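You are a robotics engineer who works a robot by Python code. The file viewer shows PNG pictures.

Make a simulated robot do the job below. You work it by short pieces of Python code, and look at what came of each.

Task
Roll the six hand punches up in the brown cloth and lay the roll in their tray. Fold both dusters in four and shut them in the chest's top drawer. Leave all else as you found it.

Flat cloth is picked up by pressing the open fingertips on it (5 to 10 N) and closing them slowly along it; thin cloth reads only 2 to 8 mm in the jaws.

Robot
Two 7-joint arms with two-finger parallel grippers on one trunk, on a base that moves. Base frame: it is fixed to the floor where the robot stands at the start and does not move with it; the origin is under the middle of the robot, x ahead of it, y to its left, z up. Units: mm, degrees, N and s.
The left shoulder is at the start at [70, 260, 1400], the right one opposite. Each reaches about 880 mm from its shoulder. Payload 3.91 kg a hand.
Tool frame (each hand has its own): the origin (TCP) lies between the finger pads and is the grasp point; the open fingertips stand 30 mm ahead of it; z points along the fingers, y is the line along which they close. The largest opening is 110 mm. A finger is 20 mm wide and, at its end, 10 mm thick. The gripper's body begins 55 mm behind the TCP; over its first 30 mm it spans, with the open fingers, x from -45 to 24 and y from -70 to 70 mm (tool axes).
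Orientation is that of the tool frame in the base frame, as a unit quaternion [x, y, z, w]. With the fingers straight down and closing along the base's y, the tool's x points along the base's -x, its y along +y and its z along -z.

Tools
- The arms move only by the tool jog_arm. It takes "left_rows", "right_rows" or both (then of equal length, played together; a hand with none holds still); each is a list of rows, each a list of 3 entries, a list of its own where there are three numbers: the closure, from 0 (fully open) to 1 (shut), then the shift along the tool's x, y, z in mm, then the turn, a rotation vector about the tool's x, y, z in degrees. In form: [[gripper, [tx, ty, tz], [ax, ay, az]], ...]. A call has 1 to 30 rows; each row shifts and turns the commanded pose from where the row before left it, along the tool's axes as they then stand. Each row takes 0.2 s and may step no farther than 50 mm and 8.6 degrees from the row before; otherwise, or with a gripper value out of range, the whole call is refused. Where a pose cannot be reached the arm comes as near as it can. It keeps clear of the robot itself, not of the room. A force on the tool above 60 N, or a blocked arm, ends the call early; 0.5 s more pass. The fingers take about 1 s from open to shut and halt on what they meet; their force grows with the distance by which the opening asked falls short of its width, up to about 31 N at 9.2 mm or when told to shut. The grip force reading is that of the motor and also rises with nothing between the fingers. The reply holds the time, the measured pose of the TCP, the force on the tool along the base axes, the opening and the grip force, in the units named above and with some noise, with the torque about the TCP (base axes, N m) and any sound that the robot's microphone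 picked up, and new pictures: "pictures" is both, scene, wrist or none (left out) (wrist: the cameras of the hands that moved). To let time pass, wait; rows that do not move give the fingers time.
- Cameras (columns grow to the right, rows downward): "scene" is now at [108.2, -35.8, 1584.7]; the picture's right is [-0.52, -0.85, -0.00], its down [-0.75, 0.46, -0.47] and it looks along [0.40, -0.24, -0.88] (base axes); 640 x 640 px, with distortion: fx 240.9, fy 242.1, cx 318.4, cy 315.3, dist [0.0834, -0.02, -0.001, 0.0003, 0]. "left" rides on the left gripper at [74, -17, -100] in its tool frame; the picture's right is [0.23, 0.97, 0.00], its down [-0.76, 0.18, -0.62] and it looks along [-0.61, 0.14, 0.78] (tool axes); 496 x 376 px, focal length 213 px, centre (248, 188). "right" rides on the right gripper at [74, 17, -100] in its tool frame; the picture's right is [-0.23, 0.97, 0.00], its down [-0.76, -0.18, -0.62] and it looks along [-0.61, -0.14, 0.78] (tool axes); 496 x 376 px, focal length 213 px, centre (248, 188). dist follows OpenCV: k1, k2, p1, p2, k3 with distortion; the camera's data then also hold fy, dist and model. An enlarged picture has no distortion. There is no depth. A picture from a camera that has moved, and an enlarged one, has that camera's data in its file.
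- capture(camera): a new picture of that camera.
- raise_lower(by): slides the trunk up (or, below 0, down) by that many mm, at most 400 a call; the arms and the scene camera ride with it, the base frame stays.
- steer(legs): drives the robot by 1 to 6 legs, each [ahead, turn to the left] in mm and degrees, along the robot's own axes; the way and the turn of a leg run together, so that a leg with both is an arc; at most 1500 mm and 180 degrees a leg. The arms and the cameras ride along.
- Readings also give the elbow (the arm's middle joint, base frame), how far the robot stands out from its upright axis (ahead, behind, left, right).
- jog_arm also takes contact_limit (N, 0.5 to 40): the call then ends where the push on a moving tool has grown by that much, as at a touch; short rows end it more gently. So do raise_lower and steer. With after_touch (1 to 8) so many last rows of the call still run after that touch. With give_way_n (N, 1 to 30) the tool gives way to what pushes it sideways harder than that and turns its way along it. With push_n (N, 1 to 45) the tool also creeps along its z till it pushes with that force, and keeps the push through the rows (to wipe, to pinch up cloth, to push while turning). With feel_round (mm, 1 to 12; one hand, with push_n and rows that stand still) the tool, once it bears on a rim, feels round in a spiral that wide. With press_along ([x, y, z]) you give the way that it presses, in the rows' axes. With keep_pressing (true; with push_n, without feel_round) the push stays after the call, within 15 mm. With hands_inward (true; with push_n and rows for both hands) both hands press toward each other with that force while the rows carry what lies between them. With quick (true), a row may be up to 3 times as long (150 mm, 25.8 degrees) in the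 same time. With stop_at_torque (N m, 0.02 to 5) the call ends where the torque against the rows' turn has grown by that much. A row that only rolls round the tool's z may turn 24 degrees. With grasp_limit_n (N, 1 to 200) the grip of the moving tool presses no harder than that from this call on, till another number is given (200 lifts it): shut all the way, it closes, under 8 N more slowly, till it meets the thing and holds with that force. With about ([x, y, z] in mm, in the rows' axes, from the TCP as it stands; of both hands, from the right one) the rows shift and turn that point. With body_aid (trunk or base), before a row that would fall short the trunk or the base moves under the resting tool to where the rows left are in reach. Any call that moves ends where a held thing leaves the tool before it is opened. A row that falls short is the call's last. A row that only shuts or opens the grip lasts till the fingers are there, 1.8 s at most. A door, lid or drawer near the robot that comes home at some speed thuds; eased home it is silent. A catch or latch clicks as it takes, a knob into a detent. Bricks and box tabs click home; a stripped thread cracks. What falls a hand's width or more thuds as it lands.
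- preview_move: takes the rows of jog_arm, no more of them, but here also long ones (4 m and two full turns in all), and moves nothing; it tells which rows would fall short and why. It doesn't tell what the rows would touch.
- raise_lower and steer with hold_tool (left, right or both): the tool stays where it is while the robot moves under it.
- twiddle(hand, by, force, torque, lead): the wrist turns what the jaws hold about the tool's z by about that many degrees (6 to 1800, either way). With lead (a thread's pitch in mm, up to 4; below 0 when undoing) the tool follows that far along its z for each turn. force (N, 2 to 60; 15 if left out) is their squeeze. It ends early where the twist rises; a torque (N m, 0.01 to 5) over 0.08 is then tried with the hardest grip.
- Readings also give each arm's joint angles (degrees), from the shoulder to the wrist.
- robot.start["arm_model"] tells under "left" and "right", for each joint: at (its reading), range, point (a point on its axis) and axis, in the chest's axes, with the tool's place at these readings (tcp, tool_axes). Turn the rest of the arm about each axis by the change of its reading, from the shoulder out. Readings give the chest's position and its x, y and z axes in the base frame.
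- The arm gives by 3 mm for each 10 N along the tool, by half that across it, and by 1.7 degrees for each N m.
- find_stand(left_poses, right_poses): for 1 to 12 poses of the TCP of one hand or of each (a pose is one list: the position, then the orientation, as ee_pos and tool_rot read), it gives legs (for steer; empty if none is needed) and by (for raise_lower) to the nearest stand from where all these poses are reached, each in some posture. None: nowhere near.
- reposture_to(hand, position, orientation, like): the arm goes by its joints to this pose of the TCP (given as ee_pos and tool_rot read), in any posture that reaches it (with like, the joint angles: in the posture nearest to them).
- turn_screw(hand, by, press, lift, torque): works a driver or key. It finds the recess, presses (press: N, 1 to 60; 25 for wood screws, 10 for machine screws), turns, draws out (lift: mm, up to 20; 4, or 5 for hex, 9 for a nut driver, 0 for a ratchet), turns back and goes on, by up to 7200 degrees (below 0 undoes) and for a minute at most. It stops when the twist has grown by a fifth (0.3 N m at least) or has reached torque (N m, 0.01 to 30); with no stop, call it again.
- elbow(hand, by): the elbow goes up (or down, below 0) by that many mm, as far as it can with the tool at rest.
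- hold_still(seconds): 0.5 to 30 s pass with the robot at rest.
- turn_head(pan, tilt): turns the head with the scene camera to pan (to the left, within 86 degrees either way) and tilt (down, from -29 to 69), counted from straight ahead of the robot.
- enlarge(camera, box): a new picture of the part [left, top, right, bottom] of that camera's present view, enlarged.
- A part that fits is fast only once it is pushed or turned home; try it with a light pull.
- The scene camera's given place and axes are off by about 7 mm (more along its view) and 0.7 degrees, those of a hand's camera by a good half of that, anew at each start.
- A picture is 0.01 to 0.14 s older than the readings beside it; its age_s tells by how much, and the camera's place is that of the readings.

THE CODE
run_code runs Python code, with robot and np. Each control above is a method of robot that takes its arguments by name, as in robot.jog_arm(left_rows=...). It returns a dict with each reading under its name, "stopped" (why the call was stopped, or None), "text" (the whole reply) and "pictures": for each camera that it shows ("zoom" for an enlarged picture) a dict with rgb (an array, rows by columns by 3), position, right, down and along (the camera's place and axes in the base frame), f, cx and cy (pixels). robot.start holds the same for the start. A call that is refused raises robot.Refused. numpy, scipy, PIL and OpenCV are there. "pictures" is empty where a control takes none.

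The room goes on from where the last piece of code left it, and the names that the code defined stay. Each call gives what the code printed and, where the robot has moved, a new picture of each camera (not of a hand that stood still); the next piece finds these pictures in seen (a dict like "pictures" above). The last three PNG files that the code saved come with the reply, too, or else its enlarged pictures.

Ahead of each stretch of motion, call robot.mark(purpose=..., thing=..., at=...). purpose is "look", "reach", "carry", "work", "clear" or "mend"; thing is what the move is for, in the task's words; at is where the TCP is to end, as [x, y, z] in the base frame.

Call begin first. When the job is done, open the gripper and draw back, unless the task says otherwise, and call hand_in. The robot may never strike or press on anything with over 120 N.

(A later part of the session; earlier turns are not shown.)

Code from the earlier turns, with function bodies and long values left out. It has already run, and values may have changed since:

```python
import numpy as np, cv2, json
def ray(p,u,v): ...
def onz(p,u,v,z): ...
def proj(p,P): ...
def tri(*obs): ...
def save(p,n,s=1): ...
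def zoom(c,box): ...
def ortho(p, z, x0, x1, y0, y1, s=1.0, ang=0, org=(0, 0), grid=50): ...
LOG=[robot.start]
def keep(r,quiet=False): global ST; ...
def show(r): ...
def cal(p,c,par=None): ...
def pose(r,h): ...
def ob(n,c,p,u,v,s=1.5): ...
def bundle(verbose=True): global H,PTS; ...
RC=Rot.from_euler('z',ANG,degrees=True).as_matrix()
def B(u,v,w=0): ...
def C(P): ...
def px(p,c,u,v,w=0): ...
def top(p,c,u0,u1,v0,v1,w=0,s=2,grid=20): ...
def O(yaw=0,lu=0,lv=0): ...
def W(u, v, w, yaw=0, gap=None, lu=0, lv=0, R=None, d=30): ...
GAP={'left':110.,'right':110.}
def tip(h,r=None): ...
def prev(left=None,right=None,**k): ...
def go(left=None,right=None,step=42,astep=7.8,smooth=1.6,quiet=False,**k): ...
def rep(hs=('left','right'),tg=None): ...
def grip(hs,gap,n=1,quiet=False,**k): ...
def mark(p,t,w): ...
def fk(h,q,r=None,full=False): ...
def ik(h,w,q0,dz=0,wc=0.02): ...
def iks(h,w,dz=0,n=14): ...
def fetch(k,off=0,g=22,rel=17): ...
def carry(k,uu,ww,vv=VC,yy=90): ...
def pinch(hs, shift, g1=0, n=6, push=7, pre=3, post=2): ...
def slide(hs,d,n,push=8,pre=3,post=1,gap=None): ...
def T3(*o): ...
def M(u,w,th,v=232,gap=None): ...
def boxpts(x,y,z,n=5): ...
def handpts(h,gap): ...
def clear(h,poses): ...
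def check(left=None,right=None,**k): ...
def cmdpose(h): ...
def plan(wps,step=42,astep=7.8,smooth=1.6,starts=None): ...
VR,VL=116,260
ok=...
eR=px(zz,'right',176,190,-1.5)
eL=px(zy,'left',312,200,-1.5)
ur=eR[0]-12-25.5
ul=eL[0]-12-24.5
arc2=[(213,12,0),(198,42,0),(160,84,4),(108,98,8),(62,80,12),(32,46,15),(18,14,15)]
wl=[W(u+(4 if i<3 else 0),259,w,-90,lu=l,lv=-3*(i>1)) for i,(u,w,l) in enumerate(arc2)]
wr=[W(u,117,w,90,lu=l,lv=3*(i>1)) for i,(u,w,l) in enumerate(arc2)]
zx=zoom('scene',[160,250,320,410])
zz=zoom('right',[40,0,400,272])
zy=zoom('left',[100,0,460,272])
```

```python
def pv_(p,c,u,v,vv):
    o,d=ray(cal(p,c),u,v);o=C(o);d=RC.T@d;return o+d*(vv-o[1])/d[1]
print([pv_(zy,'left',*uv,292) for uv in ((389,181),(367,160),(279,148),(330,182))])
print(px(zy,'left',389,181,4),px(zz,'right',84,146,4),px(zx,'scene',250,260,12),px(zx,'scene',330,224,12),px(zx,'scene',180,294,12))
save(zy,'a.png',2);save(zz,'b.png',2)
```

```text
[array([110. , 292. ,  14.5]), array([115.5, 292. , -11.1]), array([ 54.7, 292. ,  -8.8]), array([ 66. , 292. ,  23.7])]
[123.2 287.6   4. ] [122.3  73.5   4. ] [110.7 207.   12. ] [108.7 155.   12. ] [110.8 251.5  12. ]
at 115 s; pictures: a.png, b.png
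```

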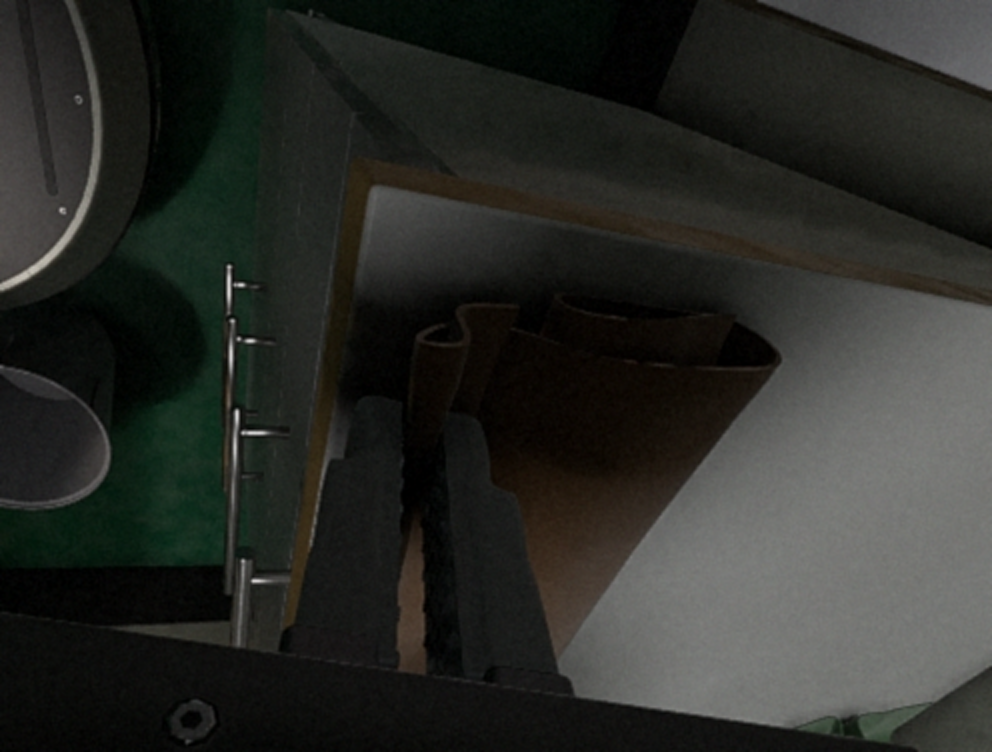

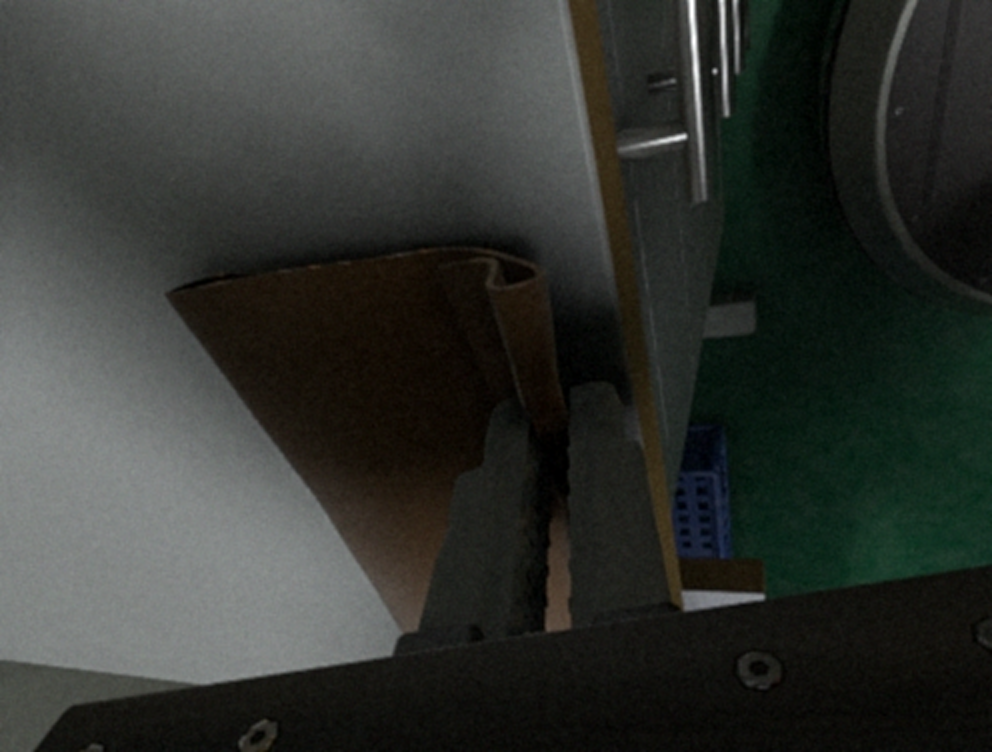

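```python
mark('work','brown cloth',W(9,117,11,90))
go([W(9,259,11,-90,lu=13,lv=-3)],[W(9,118,11,90,lu=13,lv=3)],step=5,smooth=1)
grip(['left','right'],26,1,quiet=True)
wl=[W(-32,259,12,-90,lu=2,lv=-3),W(-30,275,60,-90,lu=0,lv=-8),W(40,385,85,-90,40,lv=-25)]
wr=[W(-32,118,12,90,lu=2,lv=3),W(-25,120,60,90,40,lu=0,lv=3),W(78,172,70,90,80)]
check(wl,wr,step=[18,35,42])
mark('reach','roll',wr[-1])
go(wl,wr,step=[18,35,42])
zx=zoom('scene',[160,250,320,410]);zz=zoom('right',[100,0,400,227]);zy=zoom('left',[140,80,380,262])
```

```text
t 115.5 stopped: None []
  left tip [  9.6 258.   10.8]  err [ 0.4 -1.  -0.2] F [-0.1  0.3  0.6] gap 7.4 gf 9.3 elb [ 71. 436. 407.] q [ 101.    2. -116.  132.  -69.  -21.  126.]
  right tip [  9.4 117.3  10.9]  err [ 0.4 -0.7 -0.1] F [-0.1 -0.9  0. ] gap 7.4 gf 6.6 elb [ 77. -58. 406.] q [ 100.    3. -116.  133.  -70.  -21.  127.]
  left near: {('fin', 'top'): (15, 1)}
  right near: {('fin', 'top'): (15, 1)}
9 rows: every row is in reach
t 118.6 stopped: None []
  left tip [ 41.1 385.8  85.5]  err [1.2 0.9 0.5] F [0.3 0.1 0.4] gap 38.6 gf 0.0 elb [-48. 725. 402.] q [ 104.   50. -109.  130.  -54.    7.   79.]
  right tip [ 78.2 171.7  70.5]  err [ 0.5 -0.2  0.5] F [-0.3 -0.2  0. ] gap 80.0 gf 0.1 elb [ 67. -51. 448.] q [ 107.    2. -110.  105.  -67.   12.  103.]
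at 119 s; pictures: scene, right, left, 190_zoom.png, 191_zoom.png, 192_zoom.png
```

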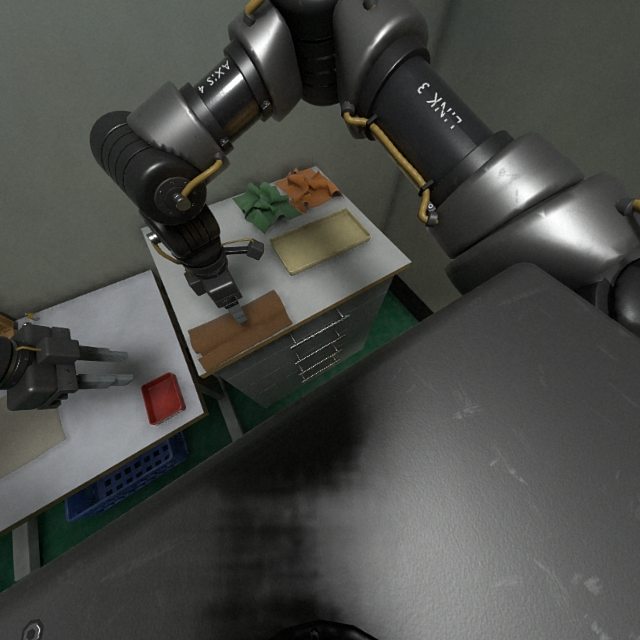

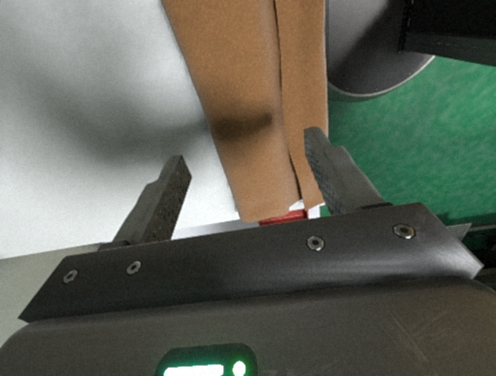

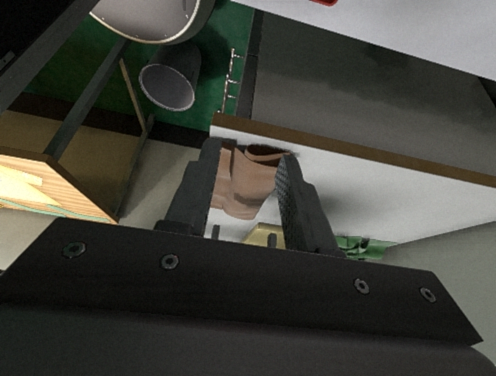

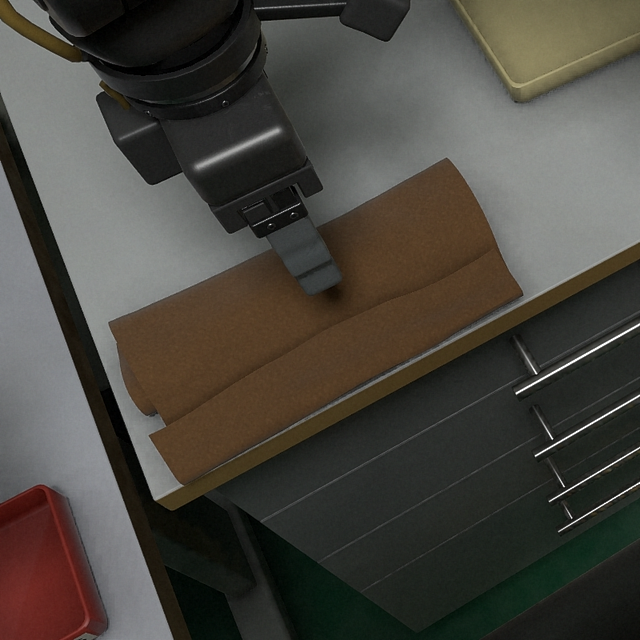

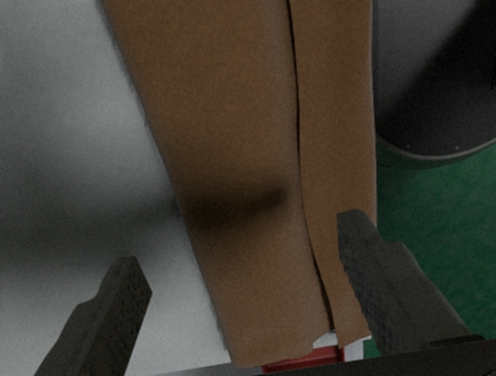

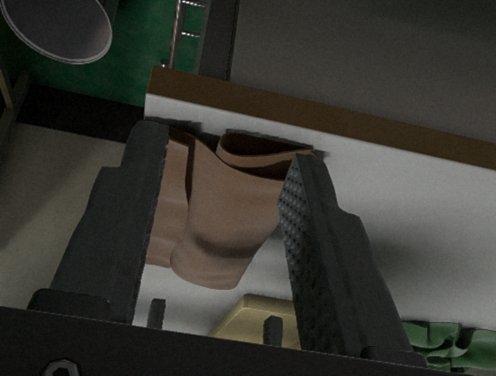

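```python
save(np.vstack([top(zx,'scene',-20,140,50,330,5,3,10),top(zz,'right',-20,140,50,330,5,3,10)]),'a.png')
print(T3(('scene',zx,149,436),('right',zz,336,346)),T3(('scene',zx,182,484),('right',zz,371,336)),T3(('scene',zx,108,324),('right',zz,233,365)))
z_=zoom('left',[200,120,320,230]);save(z_,'b.png',2)
```

```text
(array([ 34.7, 295.7,  10. ]), [0.1, 0.1]) (array([  5.3, 293.8,   3.4]), [4.2, 4.2]) (array([112.8, 293.7,  13.3]), [0.4, 0.4])
at 119 s; pictures: a.png, b.png
```

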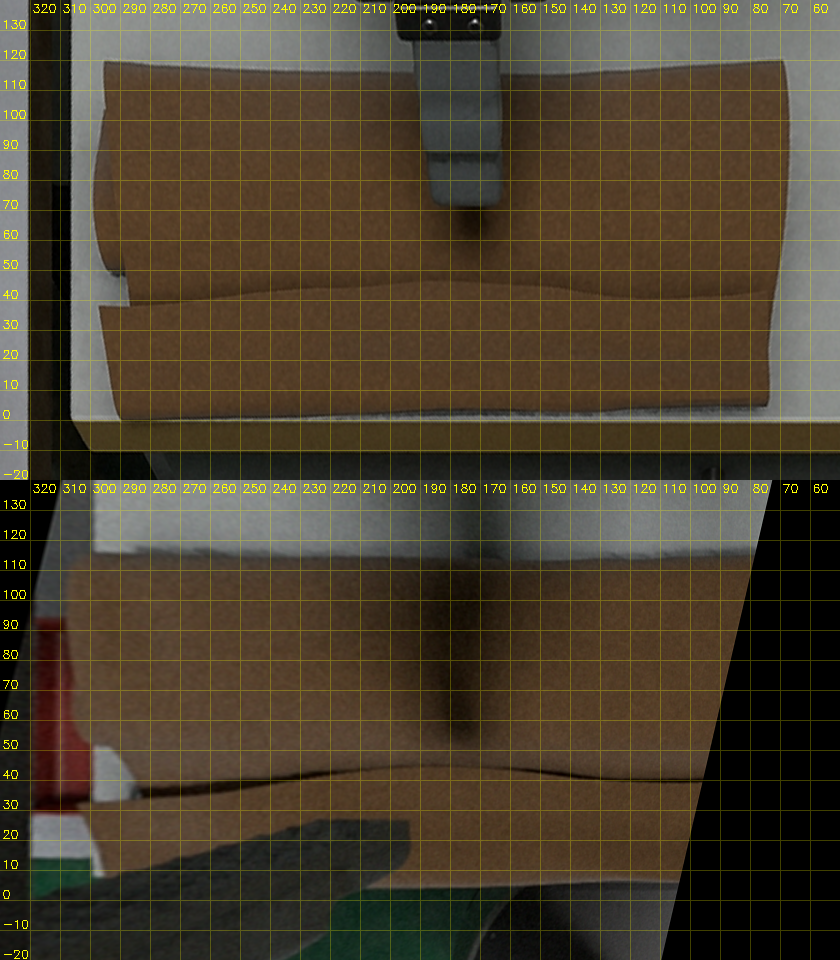

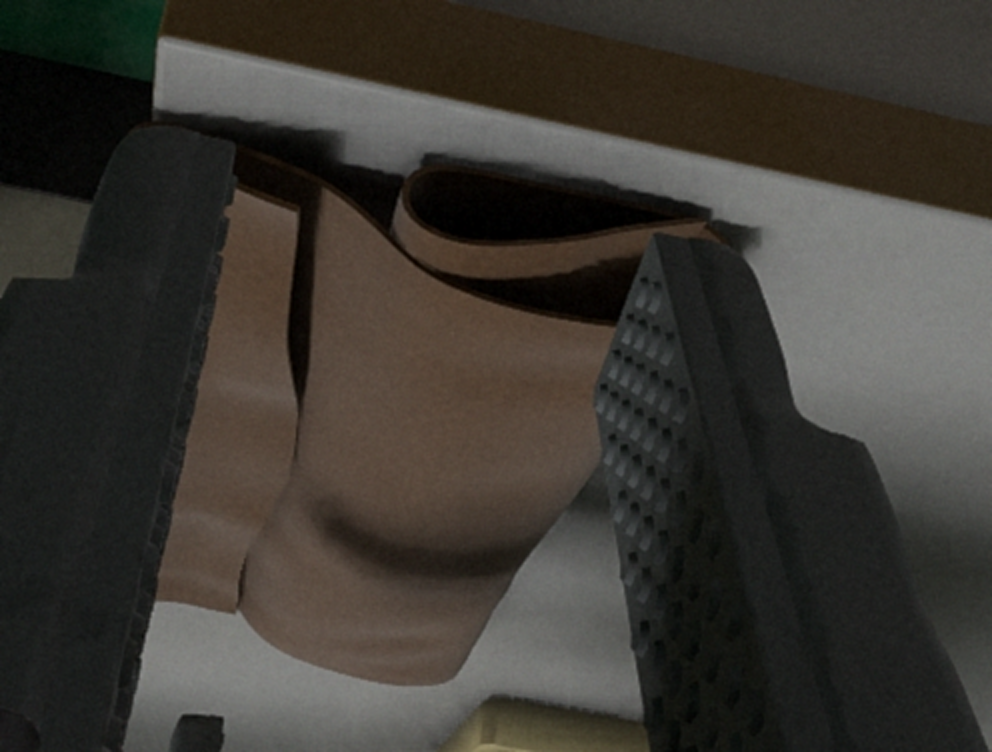

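```python
mark('mend','brown cloth',W(2,187,-2,90))
go(right=[W(45,185,40,90,15),W(37,187,18,90,0),W(37,187,2,90,0)],step=[40,25,15],smooth=1.3)
slide(['right'],(-35,0,0),5,push=3,pre=3,post=0)
go(right=[W(-22,187,-8,90),W(-34,187,-4,90),W(-25,187,45,90,30),W(78,190,50,90,84)],step=[15,15,35,42])
zx=zoom('scene',[160,250,320,410]);zz=zoom('right',[100,0,400,227]);zy=zoom('left',[160,80,340,230])
```

```text
t 120.0 stopped: None []
  right tip [ 37.2 187.4   1.1]  err [ 0.1  0.5 -0.9] F [-0.1 -0.7  0.6] gap 0.0 gf 24.0 elb [ 75. -22. 397.] q [  99.   -2. -113.  108.  -65.    1.  110.]
t 122.1 stopped: None []
  right tip [  2.8 187.7  -2.3]  F [ 1.3 -0.2  2.7] gap 0.0 gf 24.5 elb [ 74. -13. 391.] q [  98.   -4. -112.  114.  -66.   -2.  117.]
t 124.1 stopped: None []
  right tip [ 77.7 190.3  50.4]  err [-0.1  0.4  0.4] F [-0.2 -0.4 -0.1] gap 84.2 gf 0.1 elb [ 69. -31. 431.] q [ 104.   -1. -110.  102.  -67.   10.  103.]
at 124 s; pictures: scene, right, 198_zoom.png, 199_zoom.png, 200_zoom.png
```

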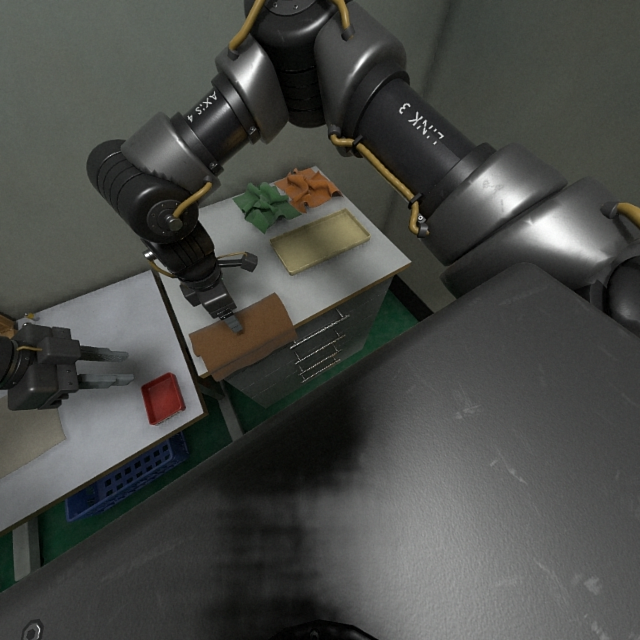

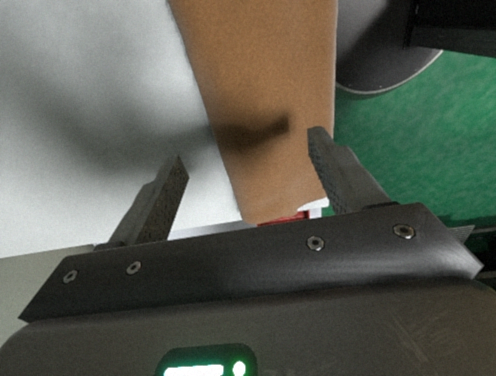

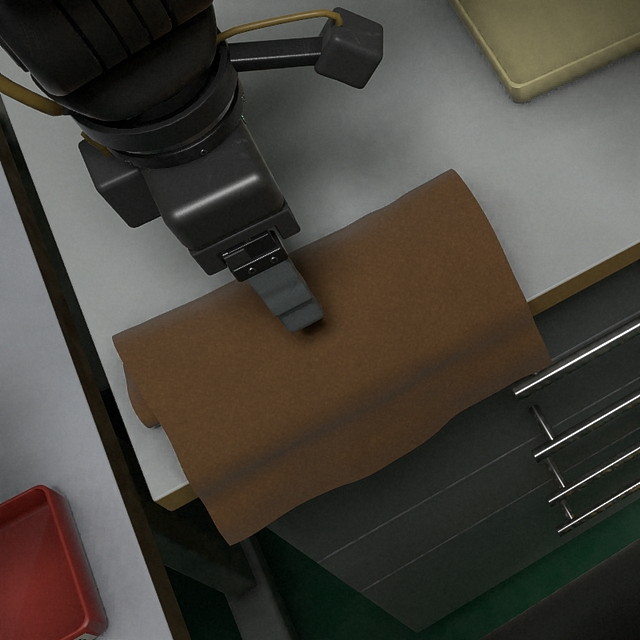

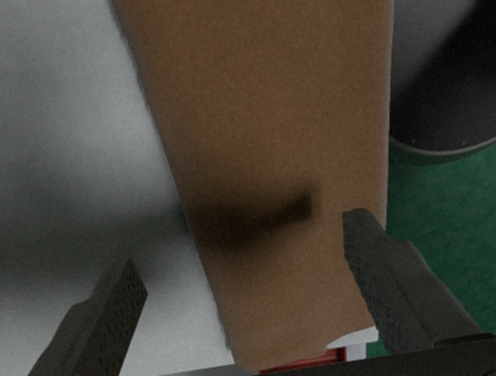

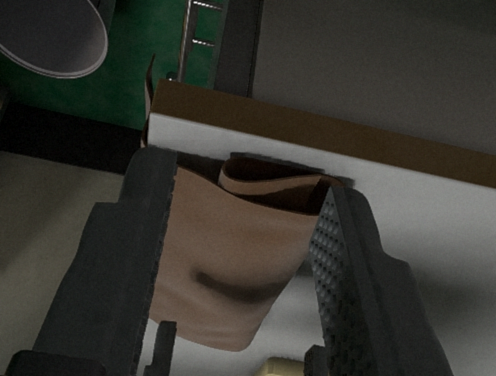

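```python
mark('reach','roll',W(78,190,-2,90))
go(right=[W(78,190,6,90,82)],smooth=1.2,quiet=True)
go(right=[W(78,190,-2.0,90,82)],step=4,smooth=1,contact_limit=4)
rows=[[1-g/110,[0,0,0],[0,0,0]] for g in (74,66,60,54,48,42,36,28,15,0,0)]
r=keep(robot.jog_arm(right_rows=rows),True);GAP['right']=0;rep(['right'])
zx=zoom('scene',[160,250,320,410]);zz=zoom('right',[100,0,400,227]);zy=zoom('left',[160,80,340,230])
```

```text
t 126.8 stopped: None []
  right tip [ 78.4 190.   -1.4]  err [ 0.4 -0.1  0.6] F [ 0.1 -0.3  1.3] gap 81.1 gf 0.2 elb [ 76. -27. 390.] q [  98.   -2. -113.  100.  -65.    4.  101.]
t 129.0 stopped: stopped in row 6 (right hand): the held thing left the tool; the commanded pose is now the measured one []
  right tip [ 77.7 190.3  -1.7]  F [-0.8 -0.6  0.6] gap 41.7 gf 1.1 elb [ 75. -25. 390.] q [  98.   -2. -114.   99.  -65.    4.  101.]
at 129 s; pictures: scene, right, 205_zoom.png, 206_zoom.png, 207_zoom.png
```

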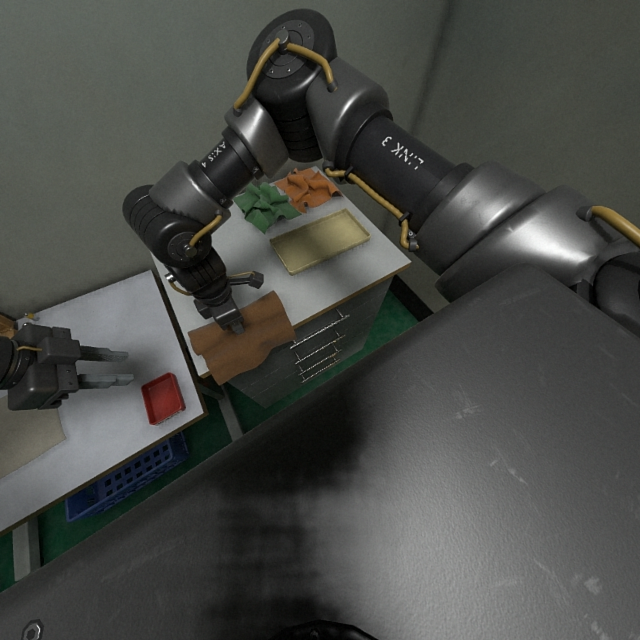

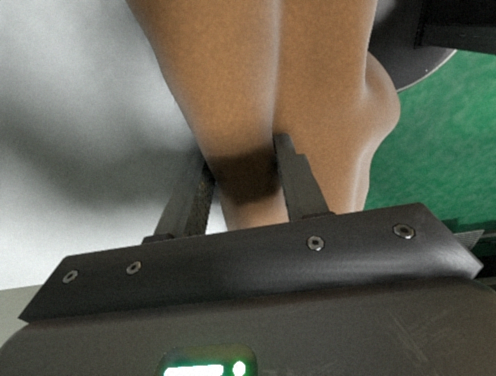

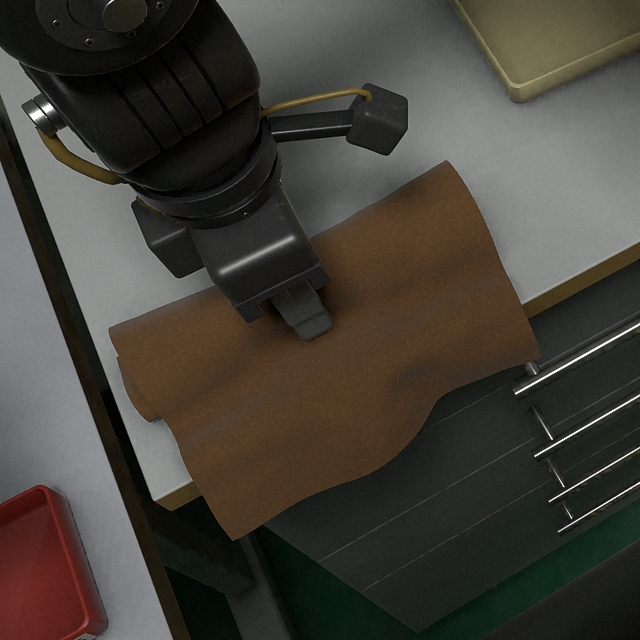

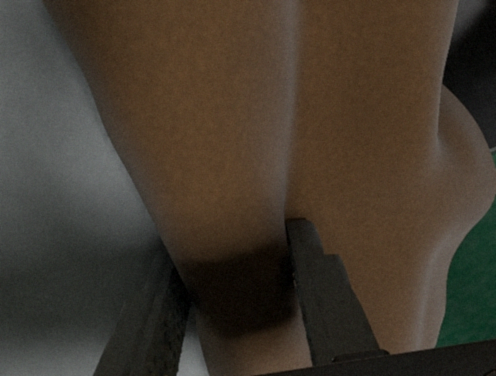

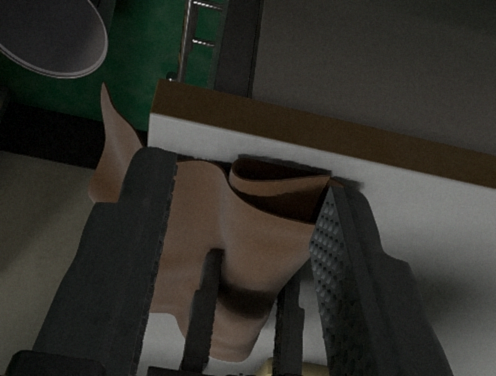

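```python
r=keep(robot.jog_arm(right_rows=[[1,[0,0,0],[0,0,0]]]*2,grasp_limit_n=22),True);rep(['right'])
if not r['stopped'] and ST['right_finger_force']>15:
    mark('carry','roll',W(265,-127,95,90))
    go(right=[W(80,190,40,90),W(95,185,100,90)],step=[14,22])
zx=zoom('scene',[140,220,320,400]);zz=zoom('right',[100,0,400,227]);zy=zoom('left',[160,80,400,262])
```

```text
t 130.9 stopped: None []
  right tip [ 78.1 190.6  -1. ]  F [-0.5 -0.6  3.5] gap 33.1 gf 18.3 elb [ 75. -25. 390.] q [  98.   -2. -113.   99.  -65.    5.  101.]
t 133.1 stopped: None []
  right tip [ 94.1 184.8 100.1]  err [-0.8 -0.2  0.1] F [-1.1 -0.2 -1.9] gap 2.7 gf 16.6 elb [ 63. -43. 463.] q [ 109.    1. -107.  100.  -70.   16.  100.]
at 133 s; pictures: scene, right, 211_zoom.png, 212_zoom.png, 213_zoom.png
```

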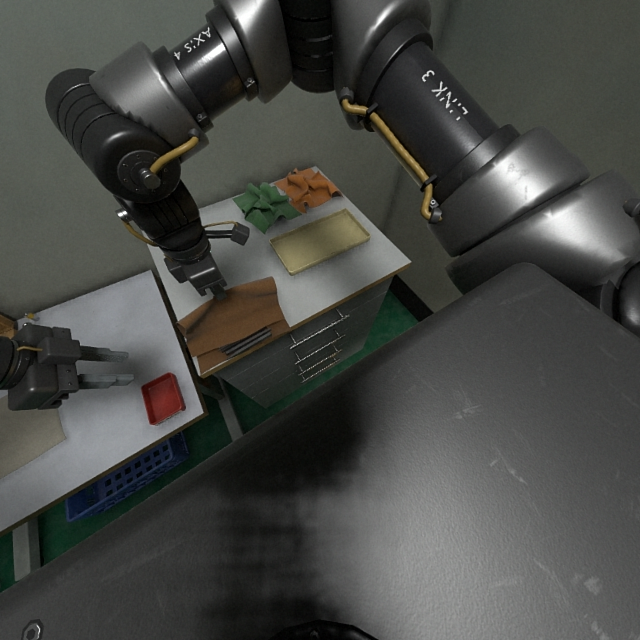

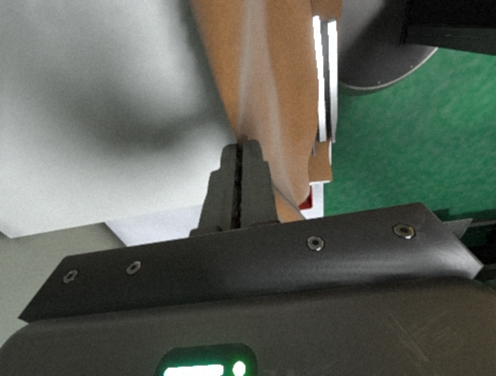

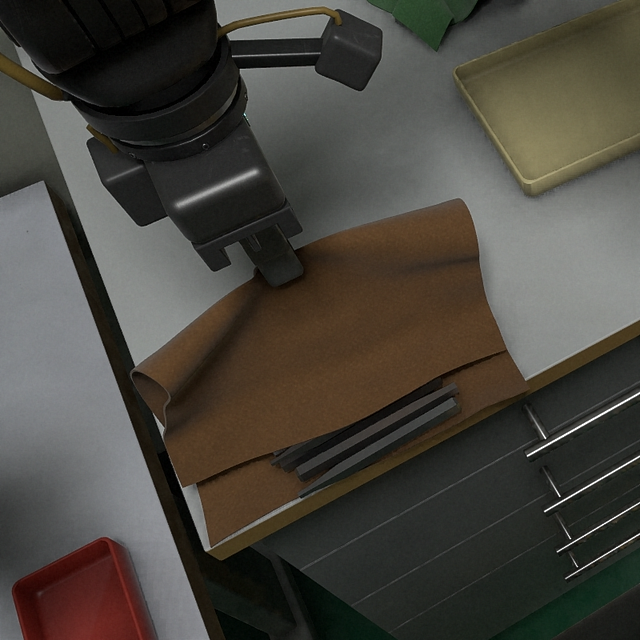

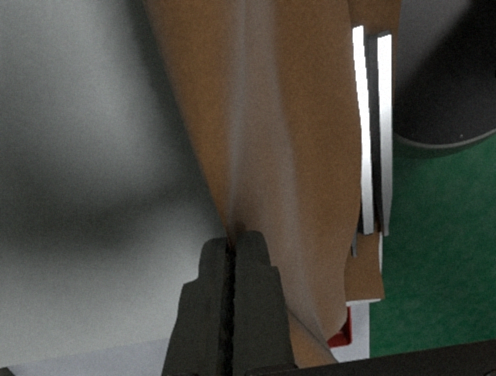

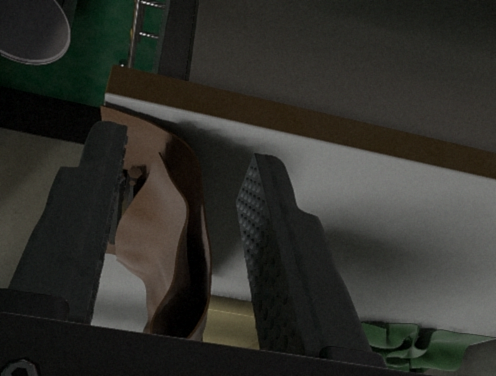

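```python
base_keys=set(LOG[1].keys())
for r in LOG: 
    ex=[(k,r[k]) for k in r if k not in base_keys]
    if ex: print(r['time_s'],ex)
za=zoom('scene',[205,305,295,395]);zb=zoom('right',[270,0,390,210]);zc=zoom('left',[190,120,300,230])
save(za,'a.png',1.5);save(zb,'b.png',2);save(zc,'c.png',2)
```

```text
, 0.0002], [-0.5422, -0.0002, -0.8402], [0.3668, -0.8997, -0.2365], [0.5736, 0.0186, 0.8189], [0.7302, -0.4647, -0.5009], [0.5367, 0.8437, -0.0003], [-0.0004, -0.0001, -1.0]], 'slides': [False, False, False, False, False, False, False], 'tcp': [307.3, -374.9, -443.2], 'tool_axes': [[-1.0, 0.0025, 0.0004], [0.0025, 1.0, -0.0001], [-0.0004, -0.0001, -1.0]]}})]
2.5 [('left hand out of reach, approached as far as the arm can', 'row 1')]
4.7 [("left joints allow a turn about the tool's z of", [10.0, -160.0]), ("right joints allow a turn about the tool's z of", [80.0, -280.0])]
8.6 [("right joints allow a turn about the tool's z of", [90.0, -280.0])]
10.6 [("right joints allow a turn about the tool's z of", [90.0, -280.0]), ('stopped in row 7 (right hand)', "the force on the tool changed by as much as was asked; the commanded pose now lies on the row's line, as far along as the tool got")]
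11.2 [("right joints allow a turn about the tool's z of", [90.0, -280.0])]
11.4 [('left_mean force', [0.02, 0.09, 0.13]), ('right_mean force', [0.08, -0.03, 0.03]), ("right joints allow a turn about the tool's z of", [90.0, -280.0])]
14.7 [("right joints allow a turn about the tool's z of", [110.0, -260.0])]
16.3 [("right joints allow a turn about the tool's z of", [110.0, -260.0]), ('stopped in row 5 (right hand)', "the force on the tool changed by as much as was asked; the commanded pose now lies on the row's line, as far along as the tool got")]
17.0 [("right joints allow a turn about the tool's z of", [110.0, -260.0])]
20.5 [("right joints allow a turn about the tool's z of", [50.0, -310.0])]
21.7 [("right joints allow a turn about the tool's z of", [60.0, -310.0])]
22.4 [("right joints allow a turn about the tool's z of", [60.0, -310.0])]
26.0 [("right joints allow a turn about the tool's z of", [100.0, -270.0])]
27.2 [("right joints allow a turn about the tool's z of", [100.0, -270.0])]
28.0 [("right joints allow a turn about the tool's z of", [100.0, -270.0])]
31.5 [("right joints allow a turn about the tool's z of", [50.0, -310.0])]
32.9 [("right joints allow a turn about the tool's z of", [60.0, -310.0]), ('stopped in row 4 (right hand)', "the force on the tool changed by as much as was asked; the commanded pose now lies on the row's line, as far along as the tool got")]
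33.9 [("right joints allow a turn about the tool's z of", [60.0, -310.0])]
34.6 [("right joints allow a turn about the tool's z of", [60.0, -310.0])]
38.0 [("right joints allow a turn about the tool's z of", [100.0, -270.0])]
39.2 [("right joints allow a turn about the tool's z of", [110.0, -270.0])]
40.3 [("right joints allow a turn about the tool's z of", [100.0, -270.0])]
43.7 [("right joints allow a turn about the tool's z of", [50.0, -320.0])]
44.9 [("right joints allow a turn about the tool's z of", [50.0, -320.0])]
45.7 [("right joints allow a turn about the tool's z of", [60.0, -320.0])]
49.2 [("right joints allow a turn about the tool's z of", [110.0, -270.0])]
50.8 [("right joints allow a turn about the tool's z of", [110.0, -270.0]), ('stopped in row 3 (right hand)', "the force on the tool changed by as much as was asked; the commanded pose now lies on the row's line, as far along as the tool got")]
51.6 [("right joints allow a turn about the tool's z of", [110.0, -270.0])]
55.4 [("right joints allow a turn about the tool's z of", [40.0, -330.0])]
56.5 [("right joints allow a turn about the tool's z of", [40.0, -330.0])]
57.4 [("right joints allow a turn about the tool's z of", [40.0, -330.0])]
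61.2 [("right joints allow a turn about the tool's z of", [110.0, -270.0])]
62.0 [("right joints allow a turn about the tool's z of", [110.0, -270.0])]
62.9 [("right joints allow a turn about the tool's z of", [110.0, -270.0])]
66.6 [("right joints allow a turn about the tool's z of", [50.0, -330.0])]
67.8 [("right joints allow a turn about the tool's z of", [50.0, -330.0])]
68.6 [("right joints allow a turn about the tool's z of", [50.0, -330.0])]
72.1 [("right joints allow a turn about the tool's z of", [100.0, -270.0])]
73.2 [("right joints allow a turn about the tool's z of", [100.0, -270.0])]
74.1 [("right joints allow a turn about the tool's z of", [100.0, -270.0])]
75.6 [("right joints allow a turn about the tool's z of", [80.0, -270.0])]
80.3 [("left joints allow a turn about the tool's z of", [280.0, -70.0]), ("right joints allow a turn about the tool's z of", [70.0, -280.0])]
82.8 [('left_mean force', [-1.5, 0.2, 6.03]), ('right_mean force', [-2.26, -0.07, 7.8]), ("left joints allow a turn about the tool's z of", [280.0, -70.0]), ("right joints allow a turn about the tool's z of", [70.0, -280.0])]
84.3 [("left joints allow a turn about the tool's z of", [280.0, -70.0]), ("right joints allow a turn about the tool's z of", [70.0, -280.0])]
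87.3 [("left joints allow a turn about the tool's z of", [280.0, -60.0]), ("right joints allow a turn about the tool's z of", [60.0, -280.0])]
91.7 [("left joints allow a turn about the tool's z of", [130.0, -230.0]), ("right joints allow a turn about the tool's z of", [110.0, -260.0])]
93.1 [("left joints allow a turn about the tool's z of", [130.0, -230.0])]
93.7 [("left joints allow a turn about the tool's z of", [130.0, -230.0])]
94.2 [('left_mean force', [0.28, 0.14, 0.7]), ('right_mean force', [-0.24, -0.27, 0.11]), ("left joints allow a turn about the tool's z of", [130.0, -230.0])]
99.4 [("left joints allow a turn about the tool's z of", [340.0, -50.0])]
100.3 [("left joints allow a turn about the tool's z of", [340.0, -50.0])]
101.3 [('left_mean force', [0.05, 0.02, 0.58]), ('right_mean force', [-0.27, -0.2, 0.05]), ("left joints allow a turn about the tool's z of", [340.0, -50.0])]
106.2 [("left joints allow a turn about the tool's z of", [250.0, -120.0]), ("right joints allow a turn about the tool's z of", [110.0, -250.0])]
107.2 [("left joints allow a turn about the tool's z of", [250.0, -120.0]), ("right joints allow a turn about the tool's z of", [110.0, -250.0])]
110.7 [('left_mean force', [2.09, -0.5, 9.47]), ('right_mean force', [2.4, -0.42, 9.85]), ("left joints allow a turn about the tool's z of", [260.0, -110.0]), ("right joints allow a turn about the tool's z of", [110.0, -260.0])]
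111.0 [('left_mean force', [2.22, -0.39, 10.24]), ('right_mean force', [2.15, -0.45, 9.9]), ("left joints allow a turn about the tool's z of", [260.0, -110.0]), ("right joints allow a turn about the tool's z of", [110.0, -260.0])]
114.5 [("left joints allow a turn about the tool's z of", [290.0, -40.0]), ("right joints allow a turn about the tool's z of", [40.0, -300.0])]
115.5 [("left joints allow a turn about the tool's z of", [290.0, -40.0]), ("right joints allow a turn about the tool's z of", [40.0, -290.0])]
116.2 [('left_mean force', [0.05, 0.18, 0.56]), ('right_mean force', [-0.45, -0.82, 0.04]), ("left joints allow a turn about the tool's z of", [290.0, -40.0]), ("right joints allow a turn about the tool's z of", [40.0, -290.0])]
118.6 [("left joints allow a turn about the tool's z of", [250.0, -90.0]), ("right joints allow a turn about the tool's z of", [70.0, -290.0])]
120.0 [("right joints allow a turn about the tool's z of", [60.0, -290.0])]
122.1 [("right joints allow a turn about the tool's z of", [50.0, -290.0])]
124.1 [("right joints allow a turn about the tool's z of", [70.0, -290.0])]
125.8 [("right joints allow a turn about the tool's z of", [70.0, -290.0])]
126.8 [("right joints allow a turn about the tool's z of", [70.0, -280.0])]
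129.0 [('left_mean force', [0.13, 0.08, 0.66]), ('right_mean force', [-0.97, -0.14, 0.92]), ("right joints allow a turn about the tool's z of", [70.0, -280.0]), ('stopped in row 6 (right hand)', 'the held thing left the tool; the commanded pose is now the measured one')]
130.9 [('left_mean force', [0.13, 0.09, 0.66]), ('right_mean force', [-0.38, -0.44, 2.11]), ("right joints allow a turn about the tool's z of", [70.0, -280.0])]
133.1 [("right joints allow a turn about the tool's z of", [70.0, -290.0])]
at 134 s; pictures: a.png, b.png, c.png
```

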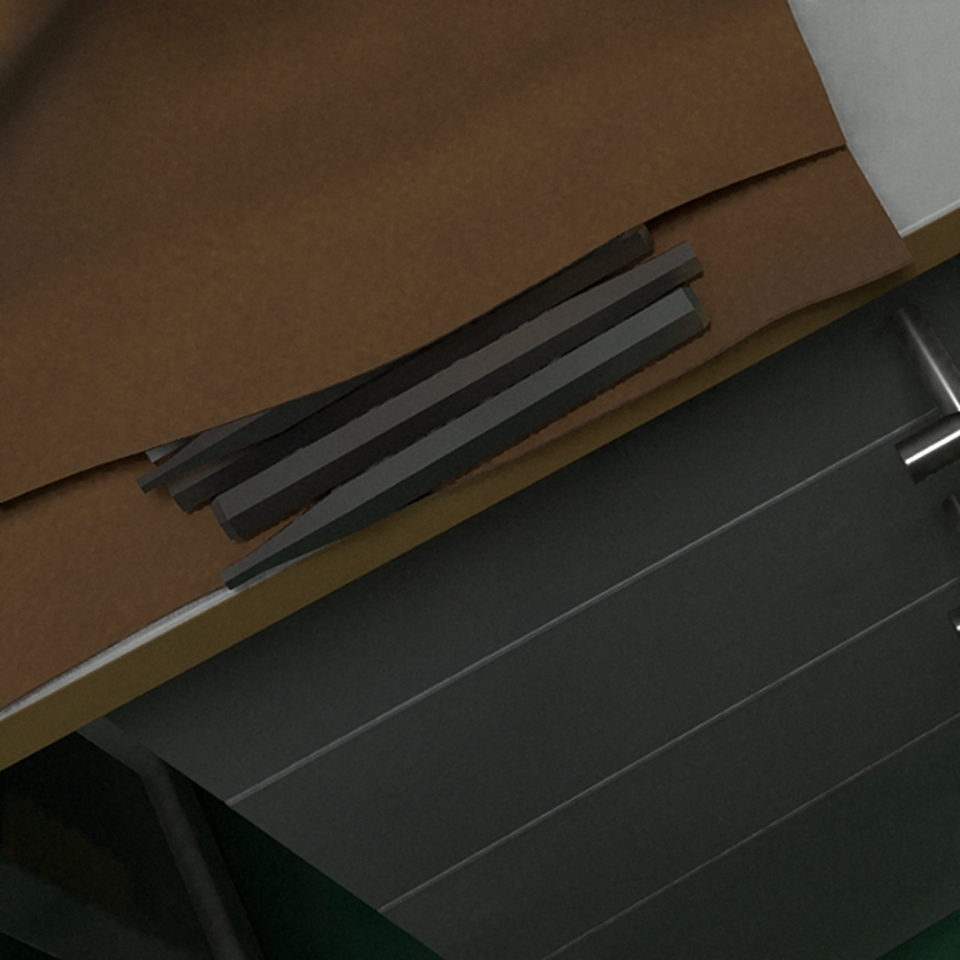

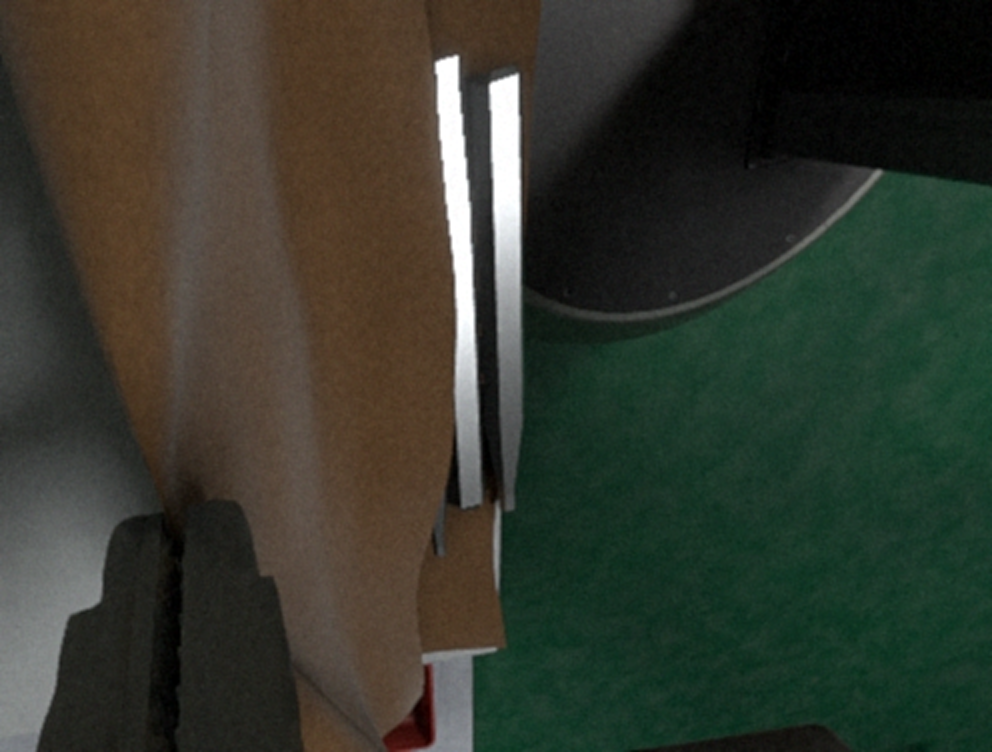

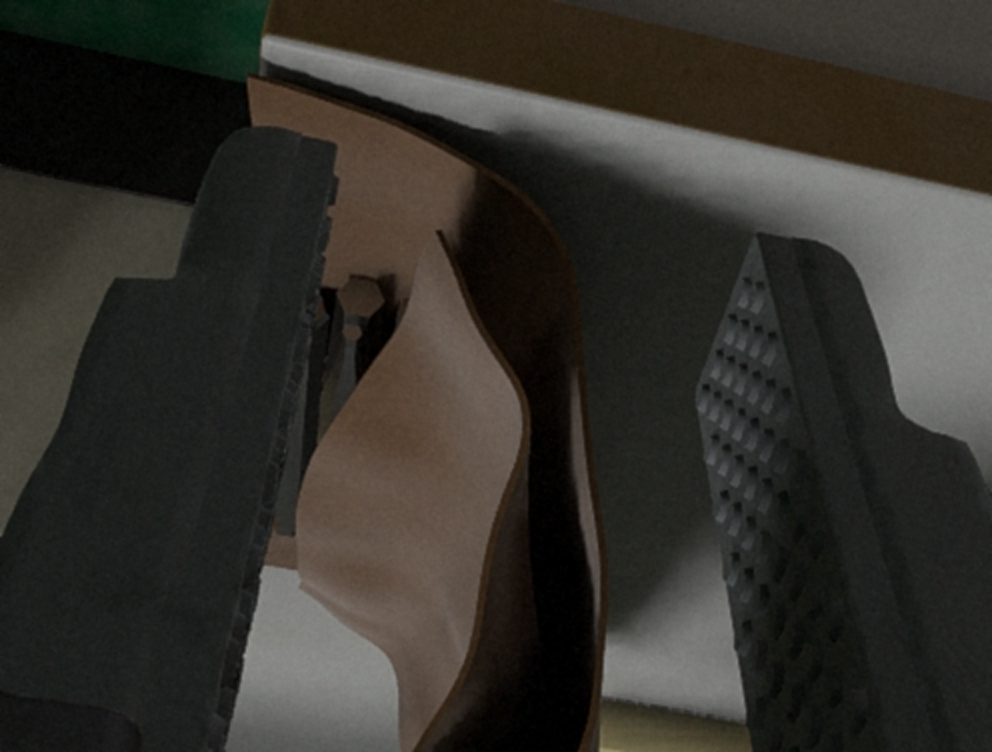

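```python
def rep(hs=('left','right'),tg=None):
    r=ST;ex=[(k,r[k]) for k in r if k not in base_keys and 'joints allow' not in k and 'mean force' not in k and not k.startswith('stopped')]
    print('t',r['time_s'],'stopped:',r['stopped'],ex)
    for h in hs:
        e='' if not tg else ' err %s'%(RC.T@(pose(r,h)[0]-tg[h][0]))
        print(' ',h,'tip',tip(h),e,'F',RC.T@r[h+'_contact_force'],'gap',r[h+'_finger_gap'],'gf',r[h+'_finger_force'],'elb',C(r[h+'_elbow']).round(),'q',np.round(r[h+'_joint angles']))
mark('mend','brown cloth',W(208,185,42,90))
go(right=[W(116,185,86,90),W(138,185,64,90),W(153,185,44,90),W(208,185,42,90)],step=[10,12,12,9],smooth=2)
zx=zoom('scene',[150,230,320,400]);zz=zoom('right',[196,0,496,227]);zy=zoom('left',[180,100,400,267])
```

```text
t 137.9 stopped: None []
  right tip [208.8 185.3  42.7]  err [0.7 0.2 0.7] F [-1.3 -0.1 -0.5] gap 2.7 gf 17.2 elb [ 70.  -2. 410.] q [ 102.   -6. -118.   68.  -66.   21.   76.]
at 138 s; pictures: scene, right, 219_zoom.png, 220_zoom.png, 221_zoom.png
```

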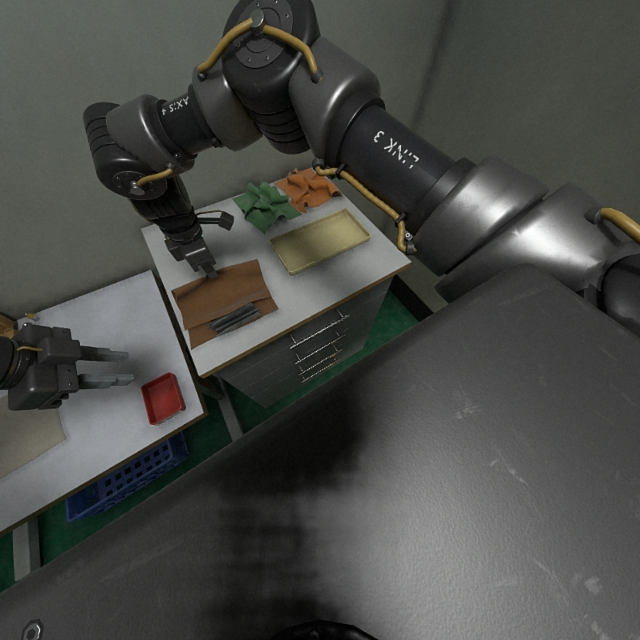

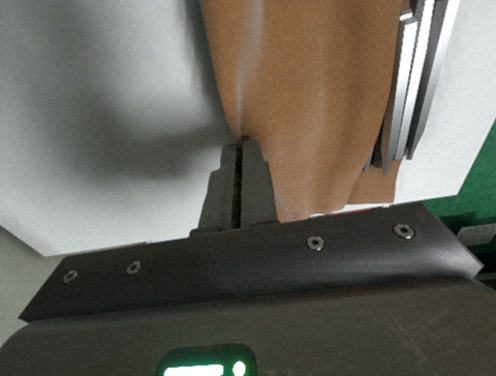

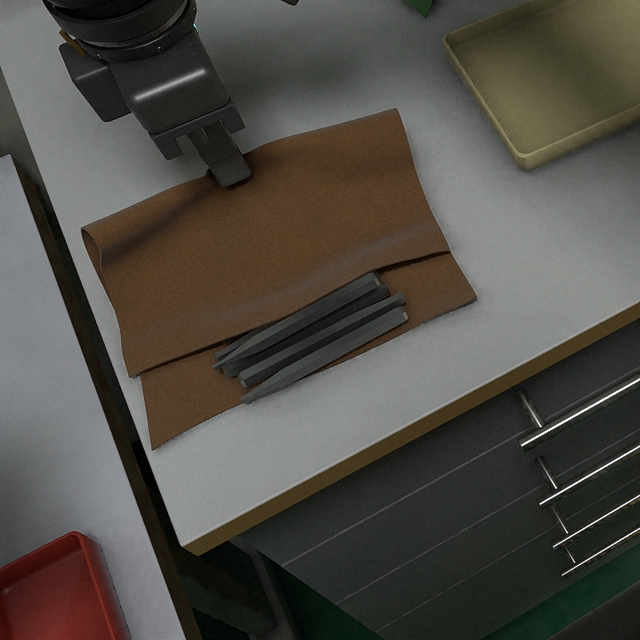

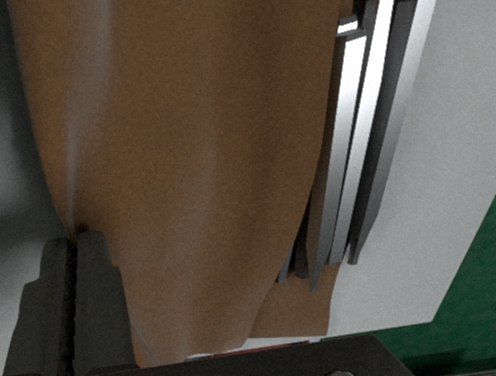

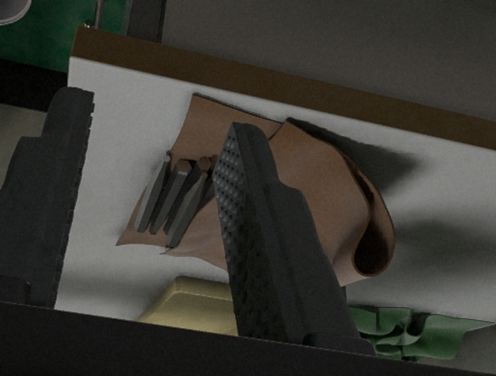

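```python
za=zoom('scene',[195,285,275,355]);save(za,'b.png',1.5)
save(top(zx,'scene',20,260,50,330,3,3,10),'a.png')
print(T3(('scene',zx,130,377),('left',zy,287,118)),T3(('scene',zx,151,449),('left',zy,194,92)),T3(('scene',zx,477,301),('left',zy,117,245)),T3(('scene',zx,451,253),('left',zy,160,253)))
zb=zoom('left',[290,130,380,230]);save(zb,'c.png',1.6)
```

```text
(array([125.8, 301.4,  -0.8]), [0.9, 0.9]) (array([ 70.6, 305.3,  -1.3]), [1.0, 1.0]) (array([57.7, 85.7,  6.6]), [2.2, 2.2]) (array([99.8, 84. ,  6.9]), [1.4, 1.4])
at 138 s; pictures: b.png, a.png, c.png
```

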